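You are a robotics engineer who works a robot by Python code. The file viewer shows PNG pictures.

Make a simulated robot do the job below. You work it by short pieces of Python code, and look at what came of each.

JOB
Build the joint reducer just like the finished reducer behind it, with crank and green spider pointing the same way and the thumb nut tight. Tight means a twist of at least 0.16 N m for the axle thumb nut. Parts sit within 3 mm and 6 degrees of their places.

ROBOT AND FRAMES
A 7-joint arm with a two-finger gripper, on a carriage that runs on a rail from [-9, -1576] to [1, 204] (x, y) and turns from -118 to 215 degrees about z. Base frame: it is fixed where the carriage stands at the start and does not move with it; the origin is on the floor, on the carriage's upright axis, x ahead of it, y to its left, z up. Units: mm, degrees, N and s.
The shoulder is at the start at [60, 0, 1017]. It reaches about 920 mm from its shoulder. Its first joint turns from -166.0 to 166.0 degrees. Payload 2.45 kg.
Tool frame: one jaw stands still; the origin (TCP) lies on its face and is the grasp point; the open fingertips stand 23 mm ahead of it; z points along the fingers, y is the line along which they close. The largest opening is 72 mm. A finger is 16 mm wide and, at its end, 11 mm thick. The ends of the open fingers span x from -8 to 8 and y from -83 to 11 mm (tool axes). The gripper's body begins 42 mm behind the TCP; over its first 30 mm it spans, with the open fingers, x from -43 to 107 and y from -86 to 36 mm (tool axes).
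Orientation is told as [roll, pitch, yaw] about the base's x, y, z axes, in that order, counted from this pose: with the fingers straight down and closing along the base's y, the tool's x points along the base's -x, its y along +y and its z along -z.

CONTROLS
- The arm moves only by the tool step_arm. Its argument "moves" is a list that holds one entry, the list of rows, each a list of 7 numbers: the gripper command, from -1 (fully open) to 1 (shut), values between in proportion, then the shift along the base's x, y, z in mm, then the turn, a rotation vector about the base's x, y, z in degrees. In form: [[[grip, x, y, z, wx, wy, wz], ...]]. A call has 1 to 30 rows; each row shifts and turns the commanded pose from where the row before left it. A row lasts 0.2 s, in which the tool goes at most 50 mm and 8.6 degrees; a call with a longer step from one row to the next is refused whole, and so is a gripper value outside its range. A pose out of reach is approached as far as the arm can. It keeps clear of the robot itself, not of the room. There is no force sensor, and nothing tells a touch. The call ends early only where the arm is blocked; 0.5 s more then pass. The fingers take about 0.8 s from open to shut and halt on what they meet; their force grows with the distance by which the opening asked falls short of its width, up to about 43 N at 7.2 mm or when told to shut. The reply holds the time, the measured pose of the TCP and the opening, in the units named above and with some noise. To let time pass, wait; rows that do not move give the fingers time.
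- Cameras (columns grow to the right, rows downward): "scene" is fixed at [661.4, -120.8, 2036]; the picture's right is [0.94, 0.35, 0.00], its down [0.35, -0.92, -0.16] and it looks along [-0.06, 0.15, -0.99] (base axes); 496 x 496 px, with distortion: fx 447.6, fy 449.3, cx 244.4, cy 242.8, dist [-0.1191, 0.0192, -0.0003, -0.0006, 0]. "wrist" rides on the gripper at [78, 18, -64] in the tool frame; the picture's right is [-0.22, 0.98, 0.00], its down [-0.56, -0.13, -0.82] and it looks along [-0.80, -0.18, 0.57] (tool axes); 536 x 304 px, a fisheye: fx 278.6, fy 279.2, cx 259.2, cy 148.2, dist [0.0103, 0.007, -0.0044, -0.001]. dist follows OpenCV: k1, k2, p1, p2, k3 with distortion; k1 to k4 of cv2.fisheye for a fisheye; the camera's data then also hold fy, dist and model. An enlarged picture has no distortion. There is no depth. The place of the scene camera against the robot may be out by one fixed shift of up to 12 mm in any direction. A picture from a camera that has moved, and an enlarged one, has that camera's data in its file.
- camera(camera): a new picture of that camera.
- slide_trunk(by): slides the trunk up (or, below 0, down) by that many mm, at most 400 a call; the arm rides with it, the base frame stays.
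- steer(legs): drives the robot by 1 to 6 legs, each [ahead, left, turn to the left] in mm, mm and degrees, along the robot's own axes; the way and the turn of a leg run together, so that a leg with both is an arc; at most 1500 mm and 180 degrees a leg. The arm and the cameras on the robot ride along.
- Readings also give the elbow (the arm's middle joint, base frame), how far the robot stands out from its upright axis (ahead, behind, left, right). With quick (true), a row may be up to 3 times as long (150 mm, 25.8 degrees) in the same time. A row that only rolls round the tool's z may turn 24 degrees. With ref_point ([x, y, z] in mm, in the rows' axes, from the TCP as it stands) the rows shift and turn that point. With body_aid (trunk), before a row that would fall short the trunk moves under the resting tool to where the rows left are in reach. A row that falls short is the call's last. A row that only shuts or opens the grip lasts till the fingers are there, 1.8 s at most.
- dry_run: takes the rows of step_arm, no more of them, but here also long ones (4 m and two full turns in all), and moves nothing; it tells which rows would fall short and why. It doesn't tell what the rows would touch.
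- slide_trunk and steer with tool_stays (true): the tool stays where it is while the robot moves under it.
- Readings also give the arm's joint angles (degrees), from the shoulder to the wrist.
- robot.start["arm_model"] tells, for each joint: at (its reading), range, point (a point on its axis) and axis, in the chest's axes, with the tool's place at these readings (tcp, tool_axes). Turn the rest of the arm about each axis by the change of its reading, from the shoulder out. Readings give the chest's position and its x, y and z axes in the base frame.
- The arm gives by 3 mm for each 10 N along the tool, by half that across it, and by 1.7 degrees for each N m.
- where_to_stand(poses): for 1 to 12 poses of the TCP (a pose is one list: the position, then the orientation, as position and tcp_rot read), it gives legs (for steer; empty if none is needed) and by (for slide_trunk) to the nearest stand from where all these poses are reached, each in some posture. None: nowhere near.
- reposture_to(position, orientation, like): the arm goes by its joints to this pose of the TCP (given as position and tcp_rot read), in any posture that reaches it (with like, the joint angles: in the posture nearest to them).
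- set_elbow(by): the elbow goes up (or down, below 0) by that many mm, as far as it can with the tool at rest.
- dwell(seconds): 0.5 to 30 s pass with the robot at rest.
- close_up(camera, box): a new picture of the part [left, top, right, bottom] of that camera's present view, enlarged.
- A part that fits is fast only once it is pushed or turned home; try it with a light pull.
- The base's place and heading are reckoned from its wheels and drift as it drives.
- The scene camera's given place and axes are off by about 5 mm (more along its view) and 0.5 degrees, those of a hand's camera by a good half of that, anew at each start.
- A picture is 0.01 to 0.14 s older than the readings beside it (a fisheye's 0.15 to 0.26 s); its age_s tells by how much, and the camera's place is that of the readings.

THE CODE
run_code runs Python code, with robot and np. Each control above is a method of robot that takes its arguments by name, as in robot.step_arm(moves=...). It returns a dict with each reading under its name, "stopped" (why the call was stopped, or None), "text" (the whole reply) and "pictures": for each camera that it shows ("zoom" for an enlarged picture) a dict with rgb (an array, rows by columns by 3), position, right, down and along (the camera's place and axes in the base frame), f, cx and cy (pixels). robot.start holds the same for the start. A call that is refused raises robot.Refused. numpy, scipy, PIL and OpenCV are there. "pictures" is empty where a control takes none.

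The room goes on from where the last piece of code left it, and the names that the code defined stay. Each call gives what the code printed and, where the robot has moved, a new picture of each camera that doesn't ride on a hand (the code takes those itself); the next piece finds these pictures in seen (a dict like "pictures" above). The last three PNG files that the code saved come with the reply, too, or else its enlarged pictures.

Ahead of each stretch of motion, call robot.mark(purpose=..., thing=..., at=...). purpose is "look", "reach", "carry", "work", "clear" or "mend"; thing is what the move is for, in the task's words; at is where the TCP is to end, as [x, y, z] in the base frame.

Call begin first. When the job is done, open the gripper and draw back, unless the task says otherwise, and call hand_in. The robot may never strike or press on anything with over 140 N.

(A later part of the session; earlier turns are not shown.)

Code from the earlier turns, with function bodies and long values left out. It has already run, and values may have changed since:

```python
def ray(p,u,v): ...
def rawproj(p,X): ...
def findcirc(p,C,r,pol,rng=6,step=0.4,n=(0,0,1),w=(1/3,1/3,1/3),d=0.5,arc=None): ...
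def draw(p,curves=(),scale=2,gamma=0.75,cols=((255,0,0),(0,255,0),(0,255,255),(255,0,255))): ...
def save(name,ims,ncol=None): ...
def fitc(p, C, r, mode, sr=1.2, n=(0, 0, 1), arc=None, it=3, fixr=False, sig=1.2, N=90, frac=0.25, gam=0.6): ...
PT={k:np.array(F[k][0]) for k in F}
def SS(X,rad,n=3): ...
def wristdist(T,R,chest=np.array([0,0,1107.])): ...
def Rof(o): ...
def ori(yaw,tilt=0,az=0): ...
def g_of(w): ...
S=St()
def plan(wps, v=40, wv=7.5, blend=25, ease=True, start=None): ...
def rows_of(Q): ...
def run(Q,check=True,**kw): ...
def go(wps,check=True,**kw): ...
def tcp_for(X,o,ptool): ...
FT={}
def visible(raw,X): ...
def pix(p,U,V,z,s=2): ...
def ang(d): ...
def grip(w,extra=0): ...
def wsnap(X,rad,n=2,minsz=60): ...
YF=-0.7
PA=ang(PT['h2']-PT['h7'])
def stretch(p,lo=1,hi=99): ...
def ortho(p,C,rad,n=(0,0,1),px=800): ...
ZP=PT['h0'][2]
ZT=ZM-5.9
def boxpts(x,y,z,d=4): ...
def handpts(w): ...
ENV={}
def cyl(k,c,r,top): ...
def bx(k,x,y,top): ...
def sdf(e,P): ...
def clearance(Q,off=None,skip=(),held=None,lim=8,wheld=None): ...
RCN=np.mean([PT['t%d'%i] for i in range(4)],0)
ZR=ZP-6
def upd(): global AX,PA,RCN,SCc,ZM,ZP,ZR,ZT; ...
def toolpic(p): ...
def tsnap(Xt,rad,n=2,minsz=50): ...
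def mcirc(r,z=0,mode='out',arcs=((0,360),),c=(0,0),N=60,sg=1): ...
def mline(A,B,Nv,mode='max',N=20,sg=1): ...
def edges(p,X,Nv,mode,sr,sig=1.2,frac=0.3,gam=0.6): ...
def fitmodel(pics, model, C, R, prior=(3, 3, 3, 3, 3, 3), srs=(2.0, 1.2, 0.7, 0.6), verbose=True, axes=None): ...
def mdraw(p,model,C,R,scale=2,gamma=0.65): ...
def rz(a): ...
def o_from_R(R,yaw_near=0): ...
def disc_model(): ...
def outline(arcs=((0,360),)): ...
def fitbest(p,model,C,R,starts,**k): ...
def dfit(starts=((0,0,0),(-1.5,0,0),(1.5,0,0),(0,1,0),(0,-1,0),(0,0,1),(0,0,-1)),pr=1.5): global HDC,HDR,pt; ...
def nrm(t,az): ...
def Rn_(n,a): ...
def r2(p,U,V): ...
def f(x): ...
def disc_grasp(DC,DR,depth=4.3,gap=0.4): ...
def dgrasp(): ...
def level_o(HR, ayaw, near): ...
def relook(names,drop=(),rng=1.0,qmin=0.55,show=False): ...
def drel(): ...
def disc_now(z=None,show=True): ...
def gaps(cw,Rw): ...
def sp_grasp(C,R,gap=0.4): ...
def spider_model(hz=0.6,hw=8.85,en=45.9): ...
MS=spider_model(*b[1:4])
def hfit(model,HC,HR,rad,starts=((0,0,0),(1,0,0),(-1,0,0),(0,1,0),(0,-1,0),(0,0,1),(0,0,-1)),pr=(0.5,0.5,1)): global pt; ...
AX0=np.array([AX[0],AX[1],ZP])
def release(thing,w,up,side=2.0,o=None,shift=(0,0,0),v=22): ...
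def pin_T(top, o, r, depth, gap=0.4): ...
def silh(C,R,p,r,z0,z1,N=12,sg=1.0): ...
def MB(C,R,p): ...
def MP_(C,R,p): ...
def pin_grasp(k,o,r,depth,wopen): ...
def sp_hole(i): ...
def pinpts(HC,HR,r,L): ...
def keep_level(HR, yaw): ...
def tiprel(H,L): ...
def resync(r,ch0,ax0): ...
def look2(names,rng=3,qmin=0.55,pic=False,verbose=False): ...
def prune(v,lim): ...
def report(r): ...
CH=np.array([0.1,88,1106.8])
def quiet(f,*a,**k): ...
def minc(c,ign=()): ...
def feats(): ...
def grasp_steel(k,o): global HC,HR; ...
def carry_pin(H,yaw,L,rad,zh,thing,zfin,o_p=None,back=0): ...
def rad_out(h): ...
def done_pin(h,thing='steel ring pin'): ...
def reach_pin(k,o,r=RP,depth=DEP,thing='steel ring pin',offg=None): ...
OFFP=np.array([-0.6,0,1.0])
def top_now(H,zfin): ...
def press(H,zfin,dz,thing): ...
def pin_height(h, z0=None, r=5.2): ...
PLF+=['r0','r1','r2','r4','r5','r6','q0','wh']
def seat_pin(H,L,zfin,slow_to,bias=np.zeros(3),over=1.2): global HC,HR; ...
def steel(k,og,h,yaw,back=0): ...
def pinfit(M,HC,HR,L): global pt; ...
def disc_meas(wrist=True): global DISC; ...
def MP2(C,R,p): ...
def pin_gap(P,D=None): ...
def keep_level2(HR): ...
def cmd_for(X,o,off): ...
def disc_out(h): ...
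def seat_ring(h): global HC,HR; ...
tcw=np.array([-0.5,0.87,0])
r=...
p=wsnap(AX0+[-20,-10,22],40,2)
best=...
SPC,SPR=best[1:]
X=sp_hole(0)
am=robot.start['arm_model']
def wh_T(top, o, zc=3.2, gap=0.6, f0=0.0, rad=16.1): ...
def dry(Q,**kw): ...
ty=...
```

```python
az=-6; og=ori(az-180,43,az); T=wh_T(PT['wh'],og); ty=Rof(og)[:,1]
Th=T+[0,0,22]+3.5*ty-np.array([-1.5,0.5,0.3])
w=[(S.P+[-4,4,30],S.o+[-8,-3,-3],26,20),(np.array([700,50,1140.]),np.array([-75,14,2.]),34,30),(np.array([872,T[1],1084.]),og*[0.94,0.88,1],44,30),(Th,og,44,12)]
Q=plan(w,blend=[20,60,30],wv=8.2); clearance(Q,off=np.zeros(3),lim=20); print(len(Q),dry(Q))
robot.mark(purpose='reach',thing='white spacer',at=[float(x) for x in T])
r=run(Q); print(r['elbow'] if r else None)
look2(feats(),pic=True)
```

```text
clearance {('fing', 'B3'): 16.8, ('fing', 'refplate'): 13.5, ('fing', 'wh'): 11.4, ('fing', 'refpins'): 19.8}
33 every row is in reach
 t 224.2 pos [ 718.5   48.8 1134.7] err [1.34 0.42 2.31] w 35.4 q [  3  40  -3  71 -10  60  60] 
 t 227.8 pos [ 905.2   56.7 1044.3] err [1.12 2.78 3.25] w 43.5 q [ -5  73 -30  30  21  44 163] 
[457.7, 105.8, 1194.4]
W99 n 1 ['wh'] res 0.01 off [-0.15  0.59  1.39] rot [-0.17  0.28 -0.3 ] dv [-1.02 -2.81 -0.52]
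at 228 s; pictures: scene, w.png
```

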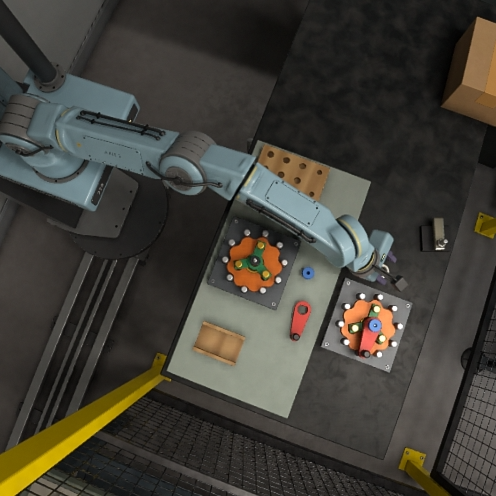

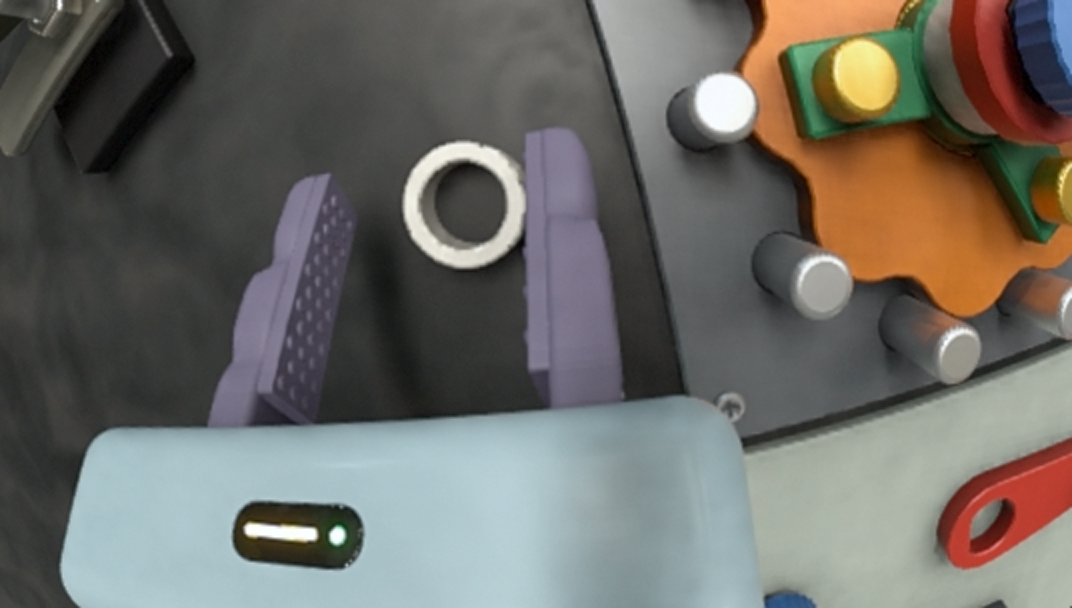

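```python
_vis=visible
def visible(raw,X):
    u,v=rawproj(raw,X)[0]
    return 10<u<526 and 8<v<296 and not(30<u<355 and v>205) and not (270<u<305 and v>70)
pr=SS(np.r_[RCN[:2],ZR+28],85,3); print(RCN,PT['t0'],PT['t1'])
for i in range(10):
    a=np.radians(18+36*i); X=np.r_[RCN[0]+65*np.cos(a),RCN[1]+65*np.sin(a),ZR+28.0]; C=findcirc(pr,X,5.2,-1,rng=2); C,rr,e_,q=fitc(pr,C,5.1,'in',sr=1.2,sig=1.0); print(i,C-X,'r %.2f q %.2f'%(rr,q))
    if q>0.6: PT['R%d'%i]=C; FT['R%d'%i]=(5.15,'in',-1)
RF=[k for k in PT if k[0]=='R']
look2(feats()+RF,verbose=True)
p=wsnap(PT['wh'],24,3)
MW=[mcirc(15.5,0,'in'),mcirc(11.9,0,'out')]
for m,r_ in (('in',15.5),('out',11.9),('out',16.1),('in',11.3)):
    C,rr,e_,q=fitc(p,PT['wh'],r_,m,sr=0.6,sig=1.0); print(m,C-PT['wh'],'r %.2f q %.2f'%(rr,q))
save('a',mdraw(p,MW,PT['wh'],np.eye(3),scale=2))
```

```text
[ 919.4   -52.1  1014.44] [ 847.85   20.33 1014.44] [ 846.98 -123.65 1014.44]
0 [ 0.09 -0.77  0.  ] r 5.55 q 0.90
1 [ 0.34 -0.64  0.  ] r 5.52 q 0.86
2 [ 0.49 -0.44  0.  ] r 5.51 q 0.84
3 [ 0.51 -0.13  0.  ] r 5.48 q 0.82
4 [0.35 0.   0.  ] r 5.52 q 0.83
5 [0.08 0.11 0.  ] r 5.51 q 0.76
6 [-0.16  0.01  0.  ] r 5.54 q 0.77
7 [-0.94  1.93  0.  ] r 3.78 q 0.53
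8 [-0.35 -0.54  0.  ] r 5.61 q 0.84
9 [-0.18 -0.7   0.  ] r 5.58 q 0.84
W100 true [ 904.95   57.32 1042.96] -cmd [0.87 3.4  1.91] -read [-0.25  0.62 -1.34] rot-cmd [-0.17  0.28 -0.3 ]
Xcrh d1.8 r11.39 q0.70; t0 d2.1 r3.86 q0.56; wh d3.1 r11.82 q0.73; R2 d2.9 r5.12 q0.97; R3 d2.4 r5.17 q0.97; R4 d2.0 r5.25 q0.97
Xcrh d0.7 r11.27 q0.70; t0 d0.9 r3.82 q0.56; wh d0.1 r11.74 q0.72; R2 d0.1 r5.07 q0.98; R3 d0.1 r5.11 q0.97; R4 d0.0 r5.19 q0.96

W100 n 4 ['wh', 'R2', 'R3', 'R4'] res 0.11 off [-0.18  0.61  0.87] rot [-0.07  0.24 -0.32] dv [-1.05 -2.79 -1.04]
in [-0.08  0.17  0.  ] r 15.64 q 0.74
out [-0.01 -0.06  0.  ] r 11.74 q 0.73
out [-0.44 -0.02  0.  ] r 16.02 q 0.86
in [-0.44 -0.    0.  ] r 11.37 q 0.94
at 228 s; pictures: a.png
```

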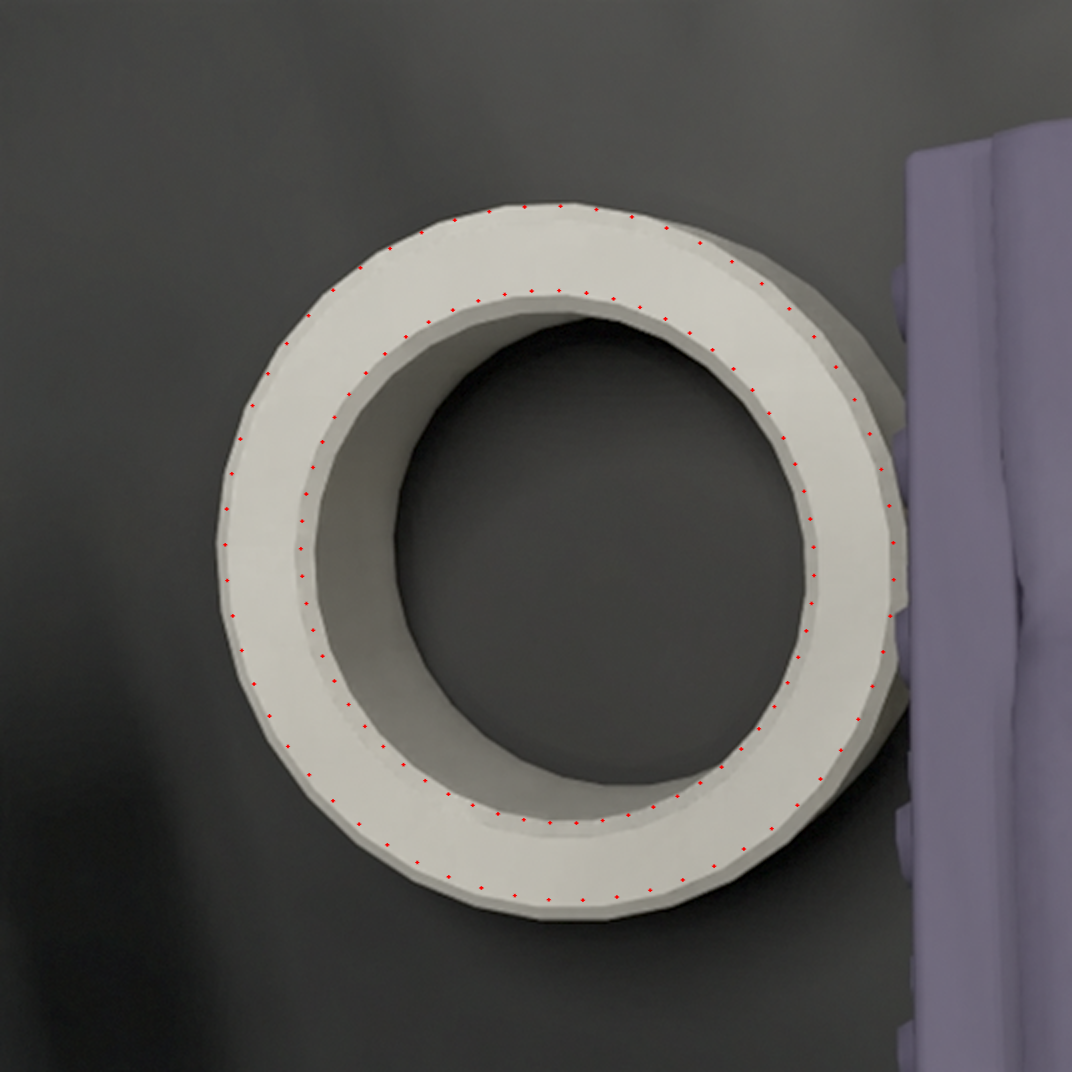

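```python
Tg=wh_T(PT['wh'],og,zc=3.6,gap=0.5,f0=0.3,rad=16.05); Pg=Tg-S.off; ty=Rof(og)[:,1]
go([(Pg+2.2*ty+[0,0,12],og,44,9),(Pg+1.5*ty+[0,0,3],og,42,5),(Pg,og,39,3)],blend=[4,1.5])
look2(feats()+RF,pic=True); print('rel target',S.T-Tg, 'tool', S.R.T@(PT['wh']-S.T))
```

```text
t 229.6 pos [ 903.2   59.8 1019. ] err [-0.24  2.4   0.13] w 39.4 q [ -5  74 -29  33  22  40 163] 
W101 n 4 ['wh', 'R2', 'R3', 'R4'] res 0.09 off [-0.19  0.3   0.62] rot [-0.16  0.14 -0.18] dv [-0.57 -1.56 -0.71]
rel target [-0.02 -0.32 -0.26] tool [ -0.73 -17.63  14.7 ]
at 230 s; pictures: scene, w.png
```

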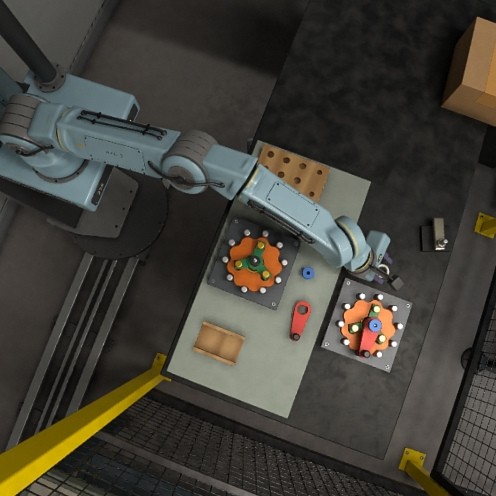

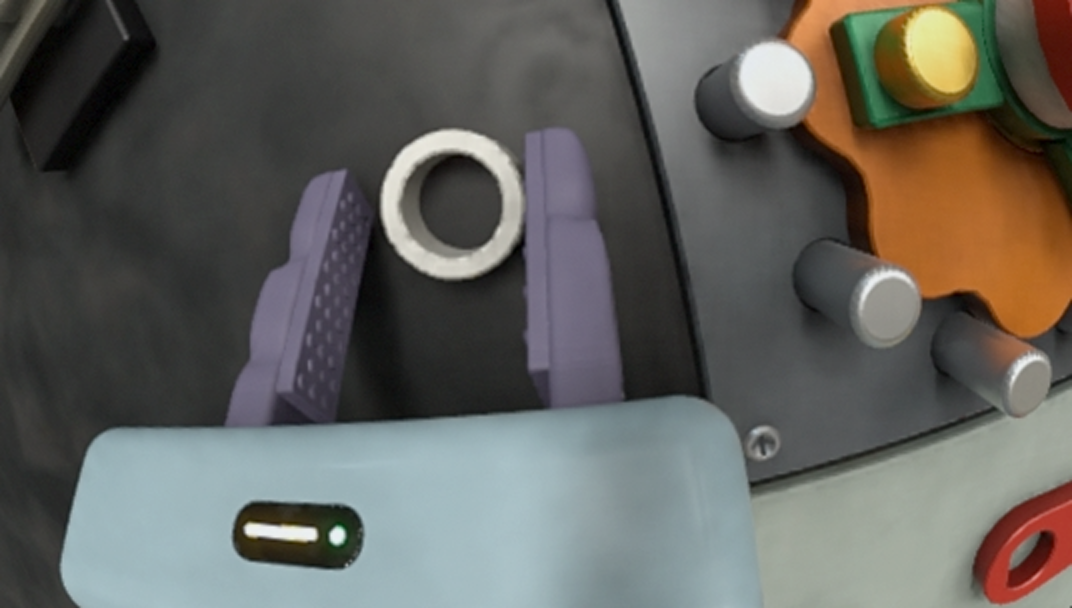

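```python
grip(0); PLF.remove('wh'); ENV.pop('wh')
look2(feats()+RF,pic=True)
HC=S.R.T@(PT['wh']-S.T); HC[1]=-0.5-S.last['width']/2; HR=S.R.T.copy(); print(HC)
MW=[mcirc(11.35,-0.5,'in'),mcirc(16.05,-0.5,'out')]
pt=tsnap(HC,22,3); C,R=fitbest(pt,MW,HC,HR,[(0,0,0),(0,-0.7,0),(0,0.7,0)],prior=(1,1,0.5,0.5,0.5,0.01)); print(C,np.degrees((HR.T@R)[:2,2]))
save('a',mdraw(pt,MW+[mcirc(11.35,-13.8,'in')],C,R,scale=2))
```

```text
t 230.4 pos [ 903.2   59.8 1019.1] err [-0.24  2.4   0.23] w 29.7 q [ -5  74 -29  33  22  40 163] 
W102 n 4 ['crh', 'R2', 'R3', 'R4'] res 0.11 off [-0.01  0.04  0.51] rot [-0.24  0.16 -0.35] dv [-0.3  -1.83 -0.91]
[ -0.83 -15.35  14.42]
fit x [ 0.    0.    0.01 -0.08  0.13  0.  ] med 0.028 q 0.82 sd [0.03 0.05 0.16 0.41 0.41 0.01]
[ -0.93 -15.83  14.4 ] [0.31 0.19]
at 230 s; pictures: scene, w.png, a.png
```

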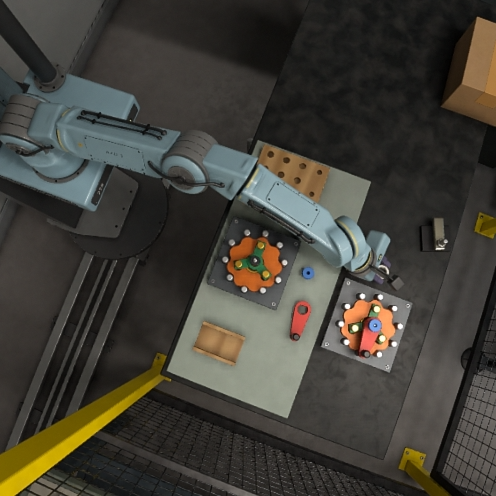

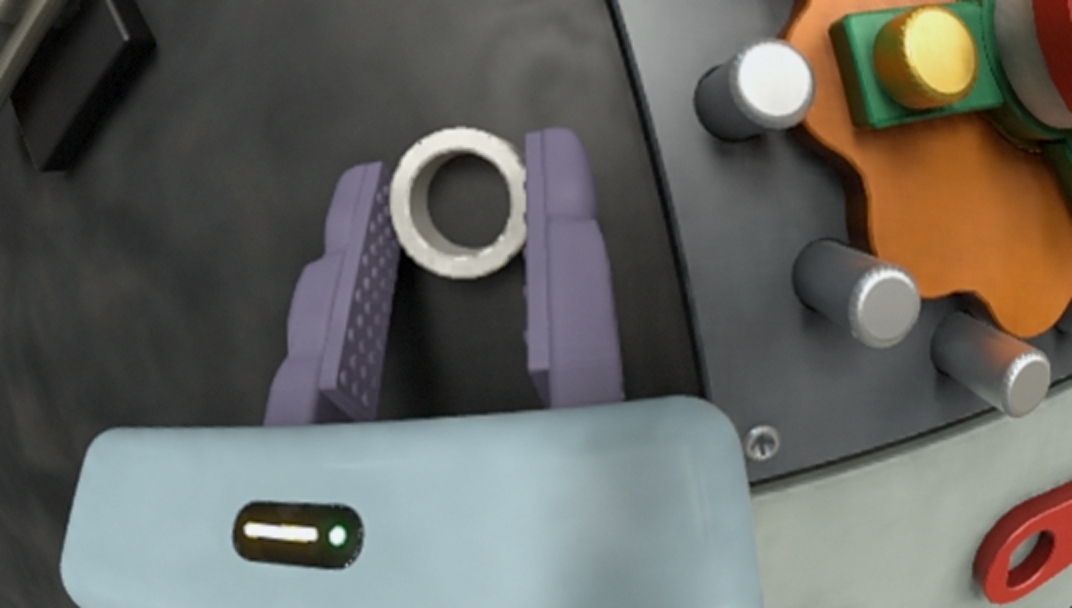

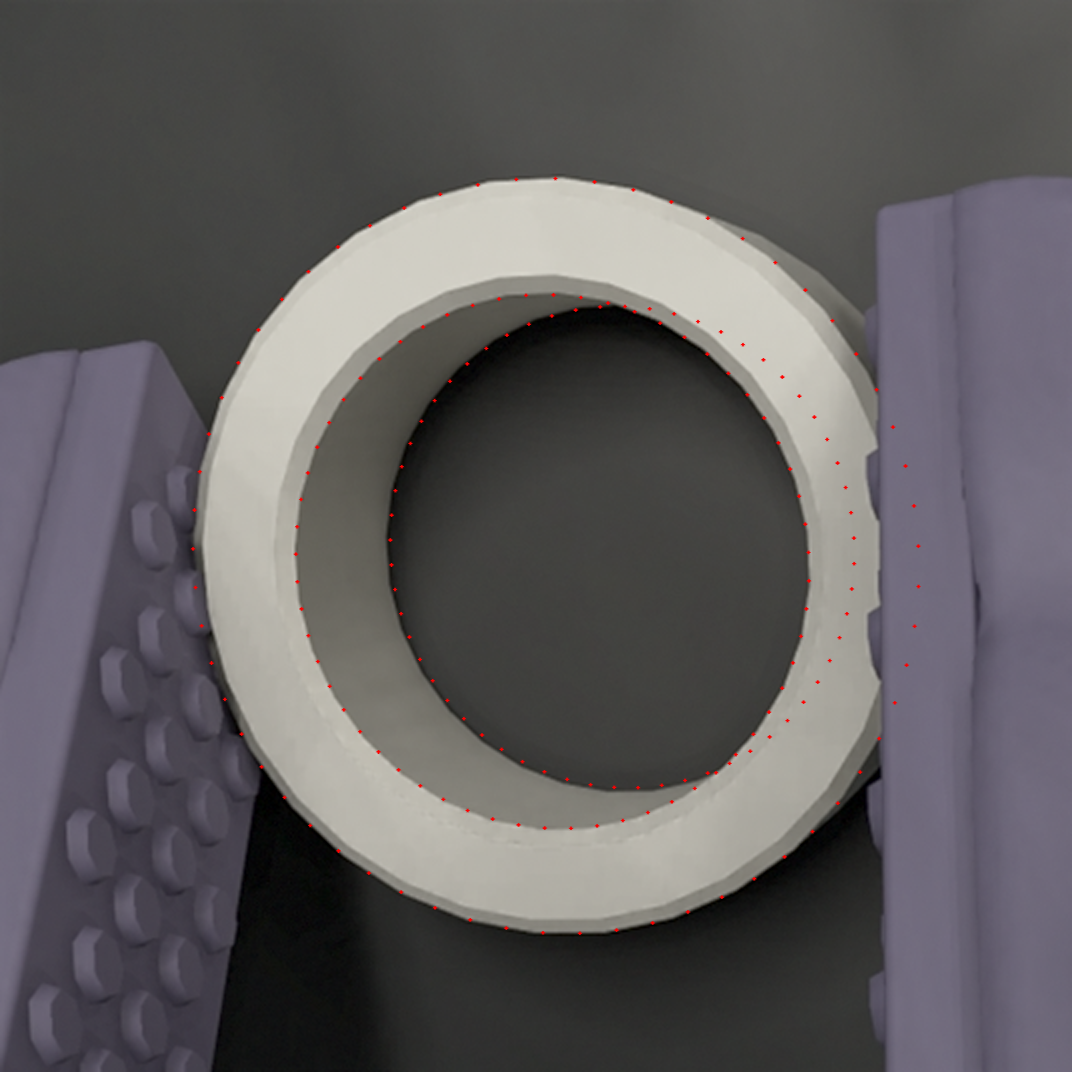

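```python
HC=C.copy(); LW=14.3
o_p=keep_level(HR,-149); print(o_p)
def ringpts(HC,HR,ro,ri,L):
    th=np.linspace(0,2*np.pi,36,endpoint=False); U=np.c_[np.cos(th),np.sin(th),0*th]
    return np.vstack([U*r_+[0,0,-z_] for r_ in (ro,ri) for z_ in (0,L/2,L)])@HR.T+HC
held=ringpts(HC,HR,16.05,11.35,LW)
AXT=np.r_[PT['ax'][:2],ZP]; print(AXT-AX0)
Tf=tcp_for(AXT+[0,0,22.3+LW],o_p,HC); Th=tcp_for(AXT+[0,0,51.5+LW],o_p,HC)-OFFP; Tt=Th+[0,0,17]
w=[(S.P+[-4,3,32],S.o,0,16),(np.array([800,45,Tt[2]+4]),S.o*0.7+o_p*0.3,0,42),(Tt+[3,0,2],o_p,0,36),(Th,o_p,0,8)]
Q=plan(w,blend=[22,50,9],wv=8); print(len(Q)); clearance(Q[1:],off=OFFP,held=held,wheld=31,lim=14); print(dry(Q))
clearance(np.array([np.r_[Th,o_p,36],np.r_[Tf+[0,0,1.5],o_p,36]]),off=np.zeros(3),lim=14)
```

```text
[-149.     36.88   21.84]
[0. 0. 0.]
14
clearance {('held', 'table'): 12.9, ('held', 'axle'): 7.0, ('fing', 'axle'): 12.2, ('held', 'shaft'): 5.0, ('fing', 'shaft'): 9.3}
every row is in reach
clearance {('fing', 'axle'): 12.1, ('fing', 'shaft'): 4.2, ('fing', 'B1'): 4.0, ('fing', 'hub'): 4.4, ('fing', 'arm00'): 5.1, ('fing', 'arm20'): 5.1, ('fing', 'B2'): 2.2, ('fing', 'arm01'): 6.6, ('fing', 'arm21'): 6.5}
at 230 s; pictures: scene
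```

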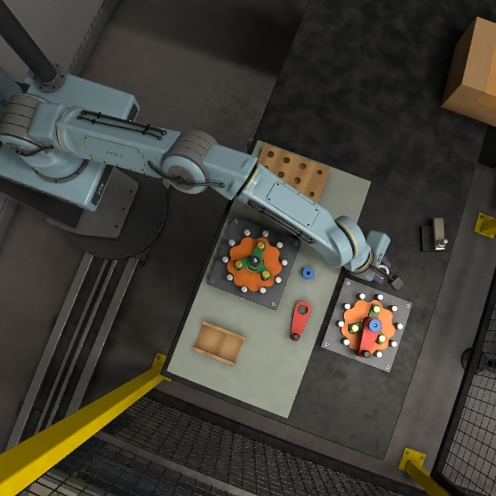

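```python
o_p=keep_level(HR,-146.5)
Tf=tcp_for(AXT+[0,0,22.3+LW],o_p,HC); Th=tcp_for(AXT+[0,0,52+LW],o_p,HC)-np.array([-0.8,0.8,1.0]); Tt=Th+[0,0,17]
w=[(S.P+[-4,3,32],S.o,0,16),(np.array([800,45,Tt[2]+4]),S.o*0.7+o_p*0.3,0,42),(Tt+[3,0,2],o_p,0,36),(Th,o_p,0,8)]
Q=plan(w,blend=[22,50,9],wv=8)
robot.mark(purpose='carry',thing='white spacer',at=[float(x) for x in Tf])
r=run(Q)
look2(feats(),pic=True)
pt=tsnap(HC,22,3); C,R=fitbest(pt,MW,HC,HR,[(0,0,0)],prior=(1,1,0.5,0.5,0.5,0.01)); print(C-HC,np.degrees((HR.T@R)[:2,2]))
B=S.T+S.R@(C-HR[:,2]*LW); print('bottom rel axle',B-AXT,'tilt',np.degrees((S.R@HR[:,2])[:2]))
save('a',mdraw(pt,MW+[mcirc(11.35,-13.8,'in')],C,R,scale=2))
```

```text
t 233.4 pos [ 638.8  -28.2 1094.4] err [ 2.26  1.1  -0.94] w 30.5 q [ 42  36  30 102  34  29  83] 
W103 n 12 ['s3', 'r7', 'r8', 'r0', 'r1', 'r4', 'r5', 'P2', 'P3', 'P7', 'P8', 'P9'] res 0.14 off [ 1.85  0.31 -1.19] rot [-0.34  0.16 -0.36] dv [ 0.26 -0.41 -0.44]
fit x [ 0.01  0.    0.   -0.03  0.15 -0.  ] med 0.036 q 0.80 sd [0.03 0.05 0.17 0.41 0.42 0.01]
[-0.04  0.09  0.11] [0.34 0.1 ]
bottom rel axle [ 2.78 -0.68 49.6 ] tilt [0.16 0.34]
at 233 s; pictures: scene, w.png, a.png
```

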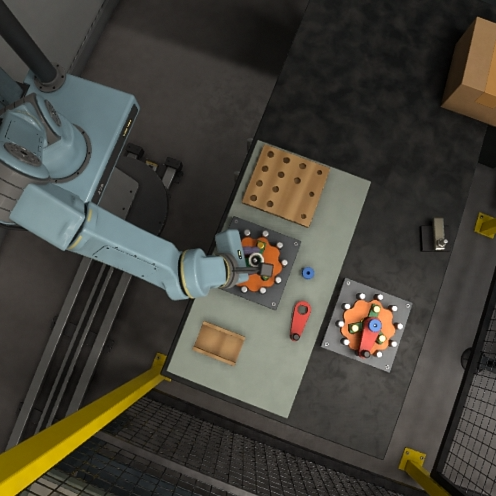

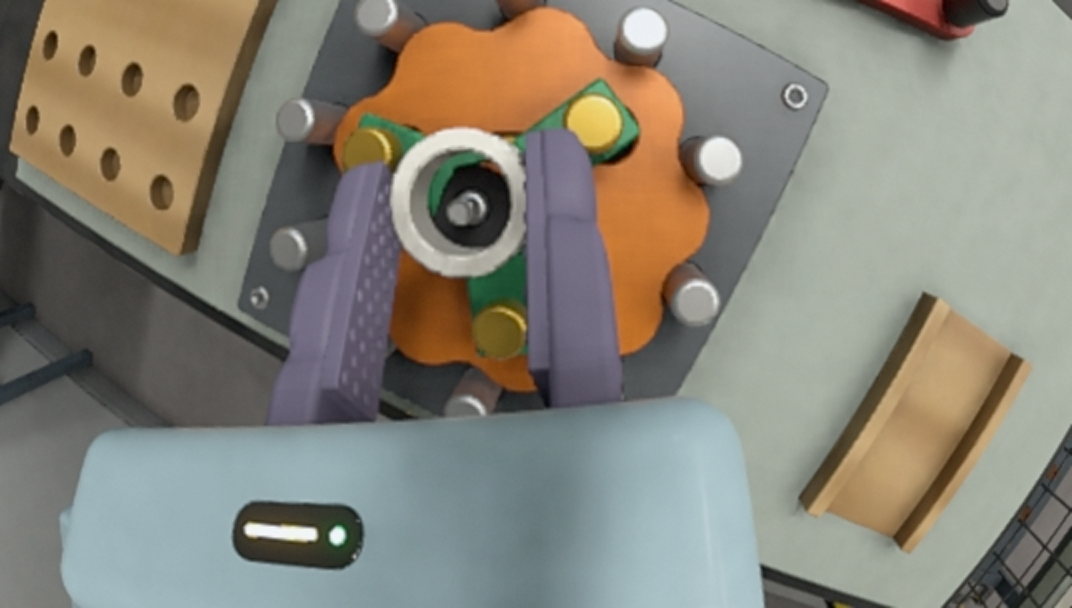

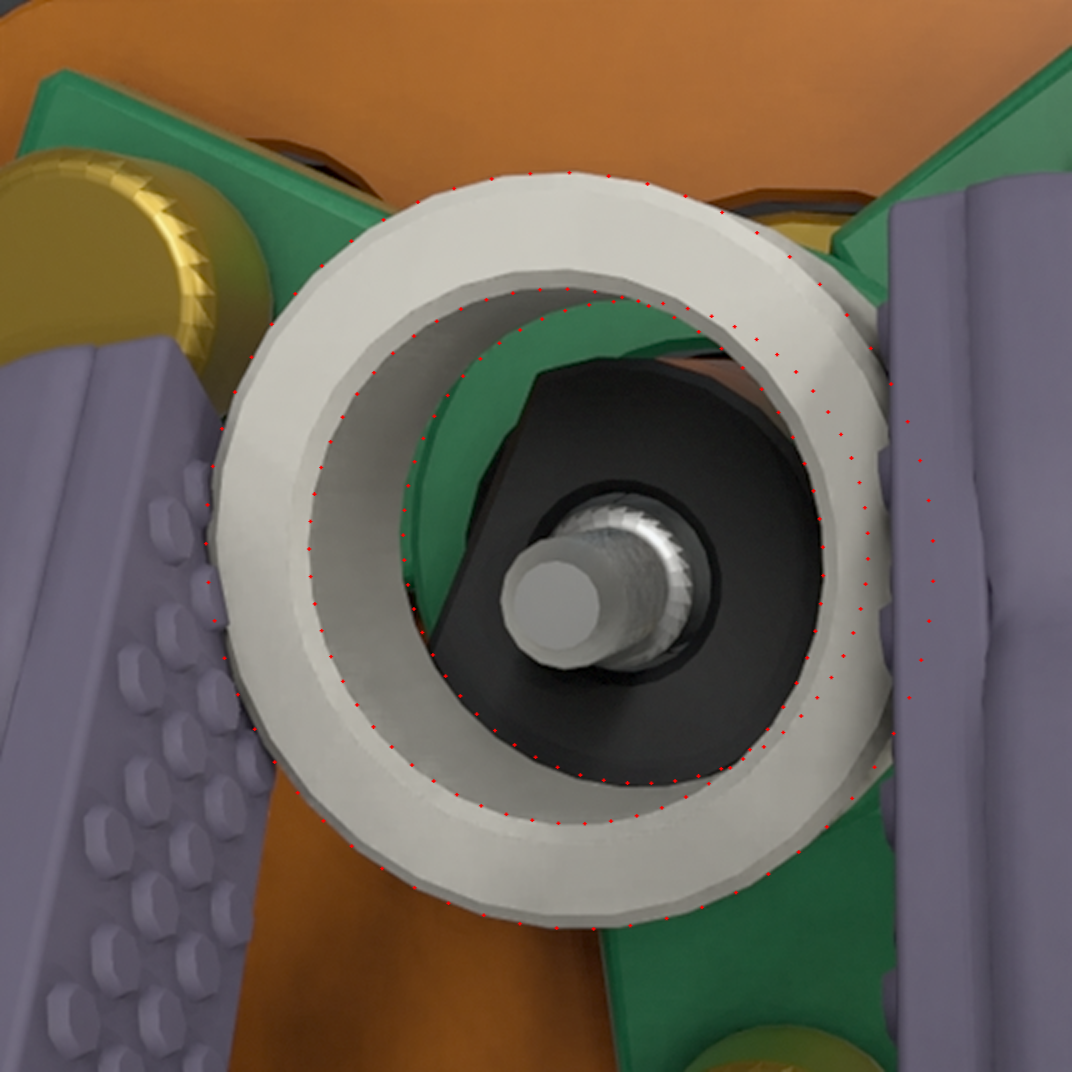

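```python
p=wsnap(AX0+[0,0,46.3],16,4)
Xs=AX0+[0,0,46.3]
Cb,rb,e_,q=fitc(p,Xs,4.9,'max',sr=0.8,sig=1.5,arc=(-160,60),gam=0.4); print('bore',Cb-Xs,rb,q)
Co,ro,e_,q=fitc(p,Xs,10.5,'max',sr=0.8,sig=1.5,arc=(-20,45),gam=0.4); print('outer',Co-Xs,ro,q)
MC=[mcirc(10.5,0,'max',arcs=((45,315),)),mline([8,-6,0],[8,6,0],[1,0,0]),mcirc(rb,0,'max')]
im=mdraw(p,MC,Cb,rz(PA),scale=2); im=(255*(im/255.)**0.55).astype(np.uint8); save('a',im)
```

```text
bore [ 0.39 -0.37  0.  ] 4.332872631488093 0.7222222222222222
outer [ 0.34 -0.38  0.  ] 10.869557857680258 0.7666666666666667
at 233 s; pictures: a.png
```

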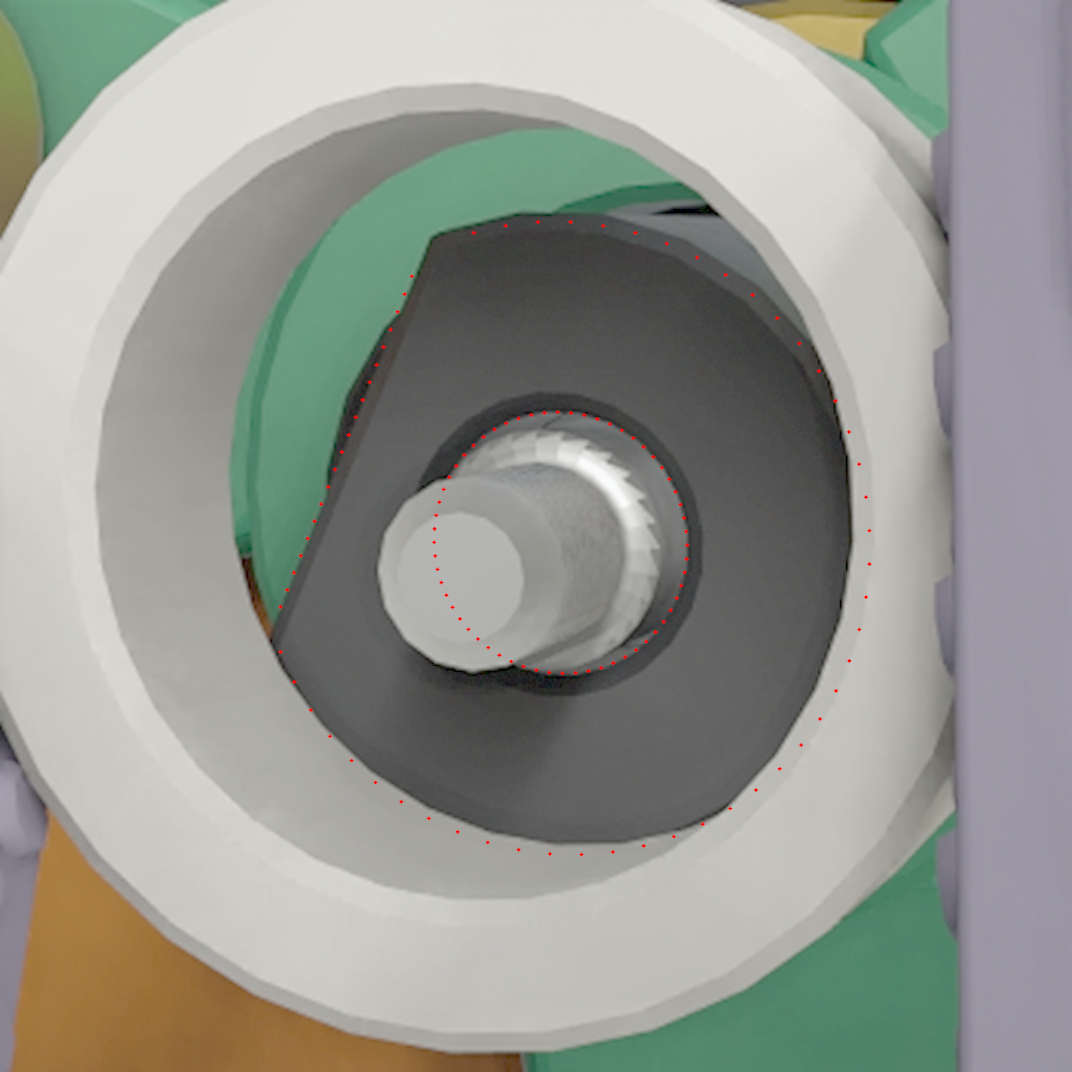

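```python
SHC=AX0+[0.36,-0.37,0]
Xl=SHC+np.c_[np.linspace(3.5,6.3,12),np.full(12,8.0),np.full(12,46.0)]; Xl2=SHC+np.c_[np.linspace(-6.3,-4,12),np.full(12,8.0),np.full(12,46.0)]
Xa=np.vstack([Xl,Xl2]); uv,ok=edges(p,Xa,np.tile([0,1.,0],(24,1)),'max',0.8)
W=[]
for u in uv[ok]:
    o_,d_=ray(p,*u); W.append(o_+d_*(ZP+46.0-o_[2])/d_[2]-SHC)
W=np.array(W); cf=np.polyfit(W[:,0],W[:,1],1); print(W[:,:2].T,cf,'flat dir',90+np.degrees(np.arctan(cf[0])))
e=B-SHC
go([(S.P+[-e[0],-e[1],-0.8],S.o,0,1.4)]); look2(feats())
B=S.T+S.R@(HC-HR[:,2]*LW); e=B-SHC; print('bottom rel shaft',e)
pt=tsnap(HC,18,2); save('a',draw(pt,scale=2))
```

```text
[[ 3.5   3.75  4.01  4.26  4.52  4.77  5.03  5.28  5.54  5.79  6.05  6.3  -6.3  -6.09 -5.88 -5.67 -5.46 -5.25 -5.05 -4.84 -4.63 -4.42 -4.21 -4.  ]
 [ 8.35  8.31  8.28  8.2   8.1   8.    7.96  7.95  7.95  7.94  7.94  7.94  8.51  8.71  8.08  8.1   8.09  8.08  8.08  8.08  8.07  8.07  8.07  8.06]] [-0.01  8.12] flat dir 89.25807580107623
 t 234.2 pos [ 635.7  -28.6 1095.7] err [1.58 0.39 1.16] w 30.5 q [ 43  35  30 102  35  29  83] 
W104 n 12 ['s3', 'r7', 'r8', 'r0', 'r1', 'r4', 'r5', 'P2', 'P3', 'P7', 'P8', 'P9'] res 0.13 off [ 1.1   0.65 -0.52] rot [-0.34  0.06 -0.43] dv [ 1.2   0.17 -0.61]
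bottom rel shaft [-0.77  0.38 49.57]
at 234 s; pictures: scene, a.png
```

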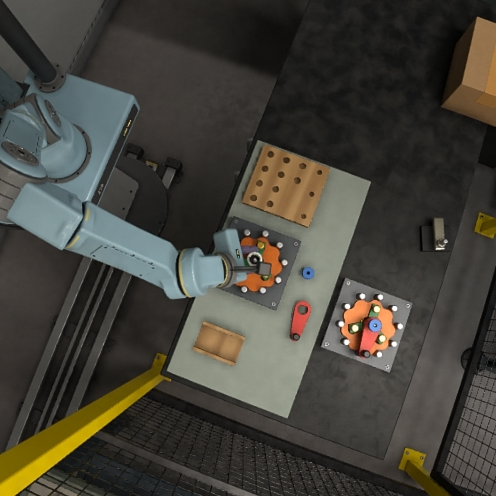

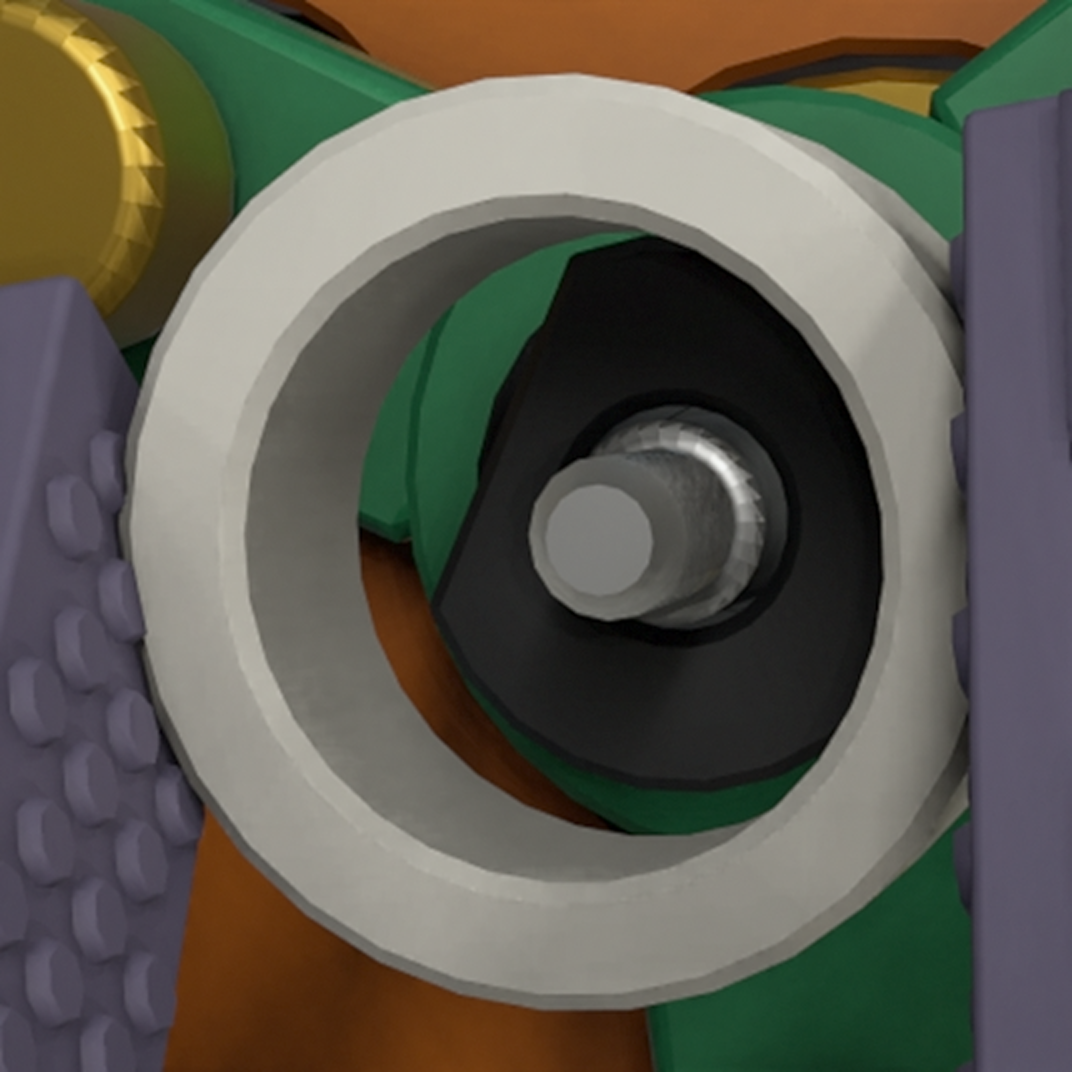

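```python
d=np.array([-e[0],-e[1],0])*0.9
go([(S.P+d+[0,0,-1.8],S.o,0,1.6),(S.P+d+[0,0,-9],S.o,0,2.6)],blend=0.6); look2(feats())
pt=tsnap(HC,22,2); C,R=quiet(fitbest,pt,MW,HC,HR,[(0,0,0)],prior=(1,1,0.5,0.5,0.5,0.01)); print('slip',C-HC)
B=S.T+S.R@(HC-HR[:,2]*LW); e=B-SHC; print('bottom rel shaft',e)
if e[2]<43.5 and np.linalg.norm(C-HC)<0.8:
    go([(S.P+[-0.6*e[0],-0.6*e[1],-4],S.o,0,4),(S.P+[-0.6*e[0],-0.6*e[1],-(e[2]-24.3)],S.o,0,4)],blend=1); look2(feats(),pic=True)
    pt=tsnap(HC,22,2); C,R=quiet(fitbest,pt,MW,HC,HR,[(0,0,0)],prior=(1,1,0.5,0.5,0.5,0.01)); print('slip',C-HC)
    B=S.T+S.R@(HC-HR[:,2]*LW); e=B-SHC; print('bottom rel shaft',e)
save('a',draw(pt,scale=2))
```

```text
t 235.7 pos [ 636.1  -27.3 1085.7] err [1.28 2.04 0.16] w 30.5 q [ 43  36  30 103  36  28  82] 
W105 n 11 ['s3', 'r7', 'r8', 'r0', 'r1', 'r4', 'r5', 'P2', 'P3', 'P7', 'P8'] res 0.13 off [-0.06  1.33  0.16] rot [-0.36  0.07 -0.43] dv [-2.66 -0.4  -0.07]
slip [-0.05  0.08  0.12]
bottom rel shaft [-1.24  0.71 41.24]
 t 237.3 pos [ 636.6  -27.3 1070.6] err [1.04 2.46 2.01] w 30.5 q [ 44  38  32 103  37  26  81] 
W106 n 10 ['s3', 'ax', 'r7', 'r8', 'r4', 'r5', 'P2', 'P3', 'P7', 'P8'] res 0.29 off [0.28 0.83 1.42] rot [-0.02  0.15 -0.33] dv [-0.74 -1.13 -0.64]
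slip [-0.26 -0.03  0.29]
bottom rel shaft [-0.22 -0.06 25.68]
at 237 s; pictures: scene, w.png, a.png
```

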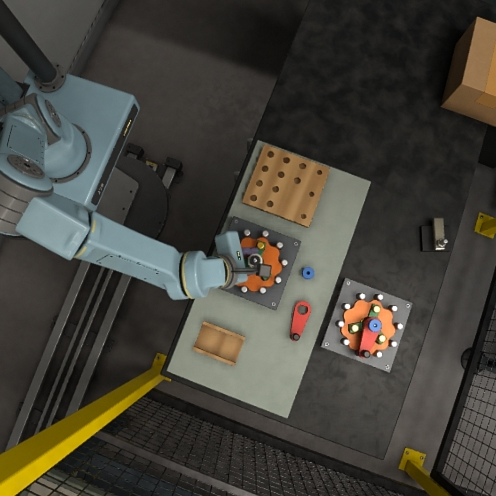

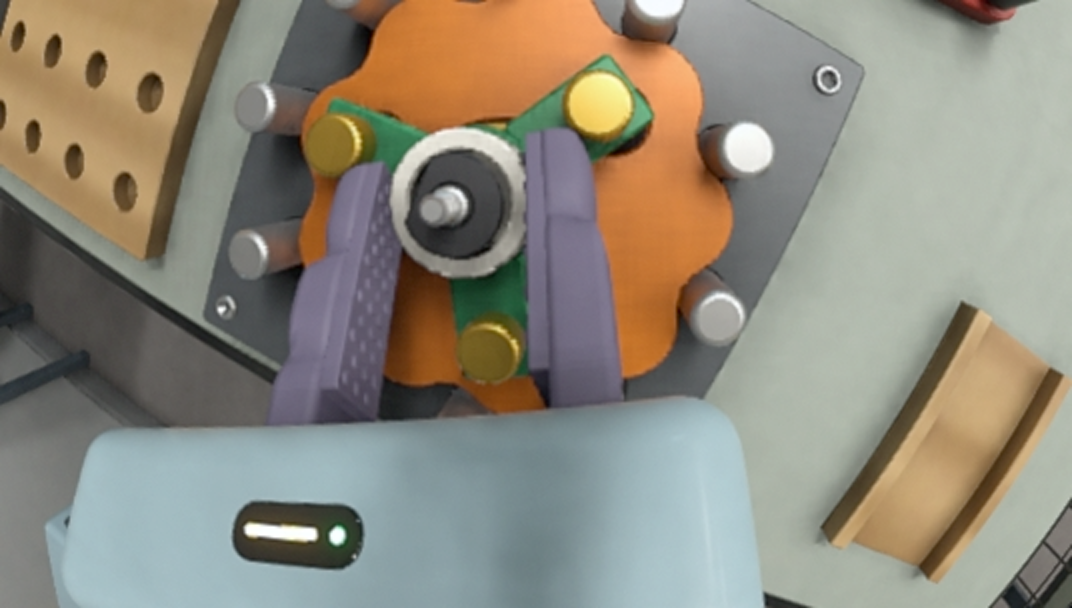

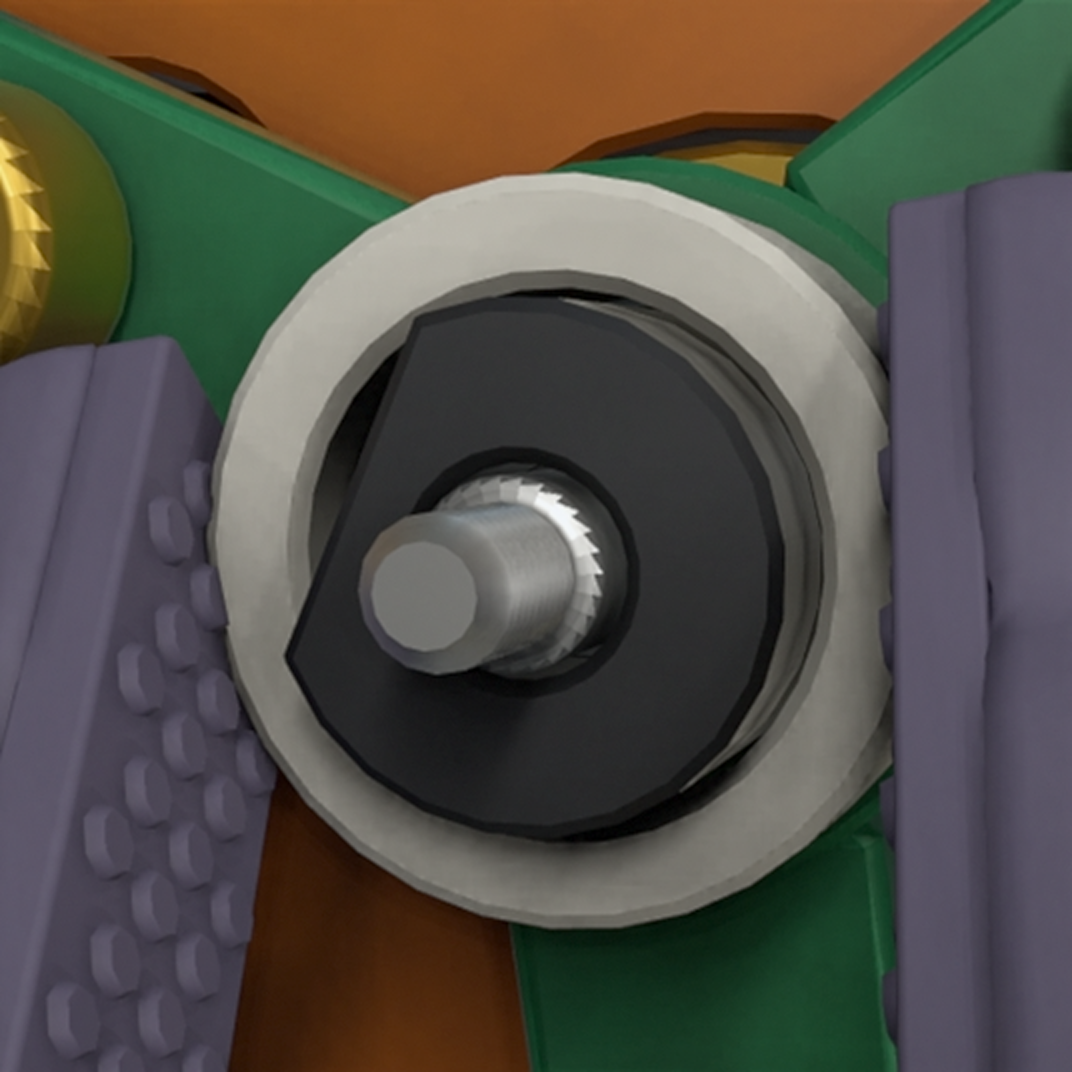

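```python
go([(S.P+[0,0,-1.8],S.o,0,1.8)])
ty=Rof(S.o)[:,1]
robot.mark(purpose='clear',thing='white spacer',at=[float(x) for x in S.P+2*ty+[0,0,38]])
r=robot.step_arm(moves=[[[g_of(36),0.3*ty[0],0.3*ty[1],0,0,0,0],[g_of(36),0.4*ty[0],0.4*ty[1],0,0,0,0],[g_of(36),0,0,0,0,0,0]]+rows_of(plan([(S.P+1.8*ty+[0,0,2],S.o,36,4),(S.P+1.8*ty+[0,0,14],S.o,36,10),(S.P+2.5*ty+[0,0,38],S.o,42,18)],blend=[1.5,3],start=np.r_[S.P+0.7*ty,S.o,36]))])
S.P=S.P+2.5*ty+[0,0,38]; S.w=42; report(r)
look2(feats(),pic=True)
p=wsnap(AX0+[0,0,42],22,4)
C,R=fitbest(p,[mcirc(16.05,-0.5,'out'),mcirc(15.5,0,'in')],AX0+[0.2,-0.2,36.6],np.eye(3),[(0,0,0),(0,0,1),(0,0,-1),(0,0,2)],prior=(1,1,3,0.05,0.05,0.01)); print('spacer top',C-AX0)
MC=[mcirc(10.87,-0.5,'out',arcs=((48,312),)),mline([8.05,-6.5,-0.5],[8.05,6.5,-0.5],[1,0,0],'out',N=30),mcirc(4.9,0,'out')]
CC,CR=fitbest(p,MC,AX0+[0.3,-0.3,46.3],rz(PA),[(0,0,0),(-.5,0,0),(0,.5,0)],prior=(1,1,0.3,0.05,0.05,3)); print('cam top',CC-AX0,'flat',ang(CR[:,0]))
im=mdraw(p,MC,CC,CR,scale=2); save('a',(255*(im/255.)**0.6).astype(np.uint8))
```

```text
t 237.8 pos [ 636.8  -29.2 1068.4] err [1.24 0.56 1.61] w 30.5 q [ 44  38  32 103  37  25  80] 
 t 239.9 pos [ 636.4  -28.9 1105.3] err [-0.54  2.95  0.49] w 41.6 q [ 42  34  28 101  34  31  83] 
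W107 n 14 ['s3', 'ax', 'r7', 'r8', 'r0', 'r1', 'r4', 'r5', 'P2', 'P4', 'P5', 'P7', 'P8', 'P9'] res 0.29 off [-0.5   1.08 -4.89] rot [-0.57  0.12 -0.28] dv [ 0.3  -1.13 -4.82]
fit x [ 0.02 -0.02  0.09  0.   -0.    0.  ] med 0.221 q 0.35 sd [0.06 0.07 0.28 0.05 0.05 0.01]
spacer top [ 0.53 -0.82 38.38]
fit x [-0.06 -0.03  0.35  0.   -0.    0.37] med 0.158 q 0.49 sd [0.05 0.04 0.24 0.05 0.05 0.6 ]
cam top [ 0.43 -0.35 47.11] flat 92.00153204866407
at 240 s; pictures: scene, w.png, a.png
```

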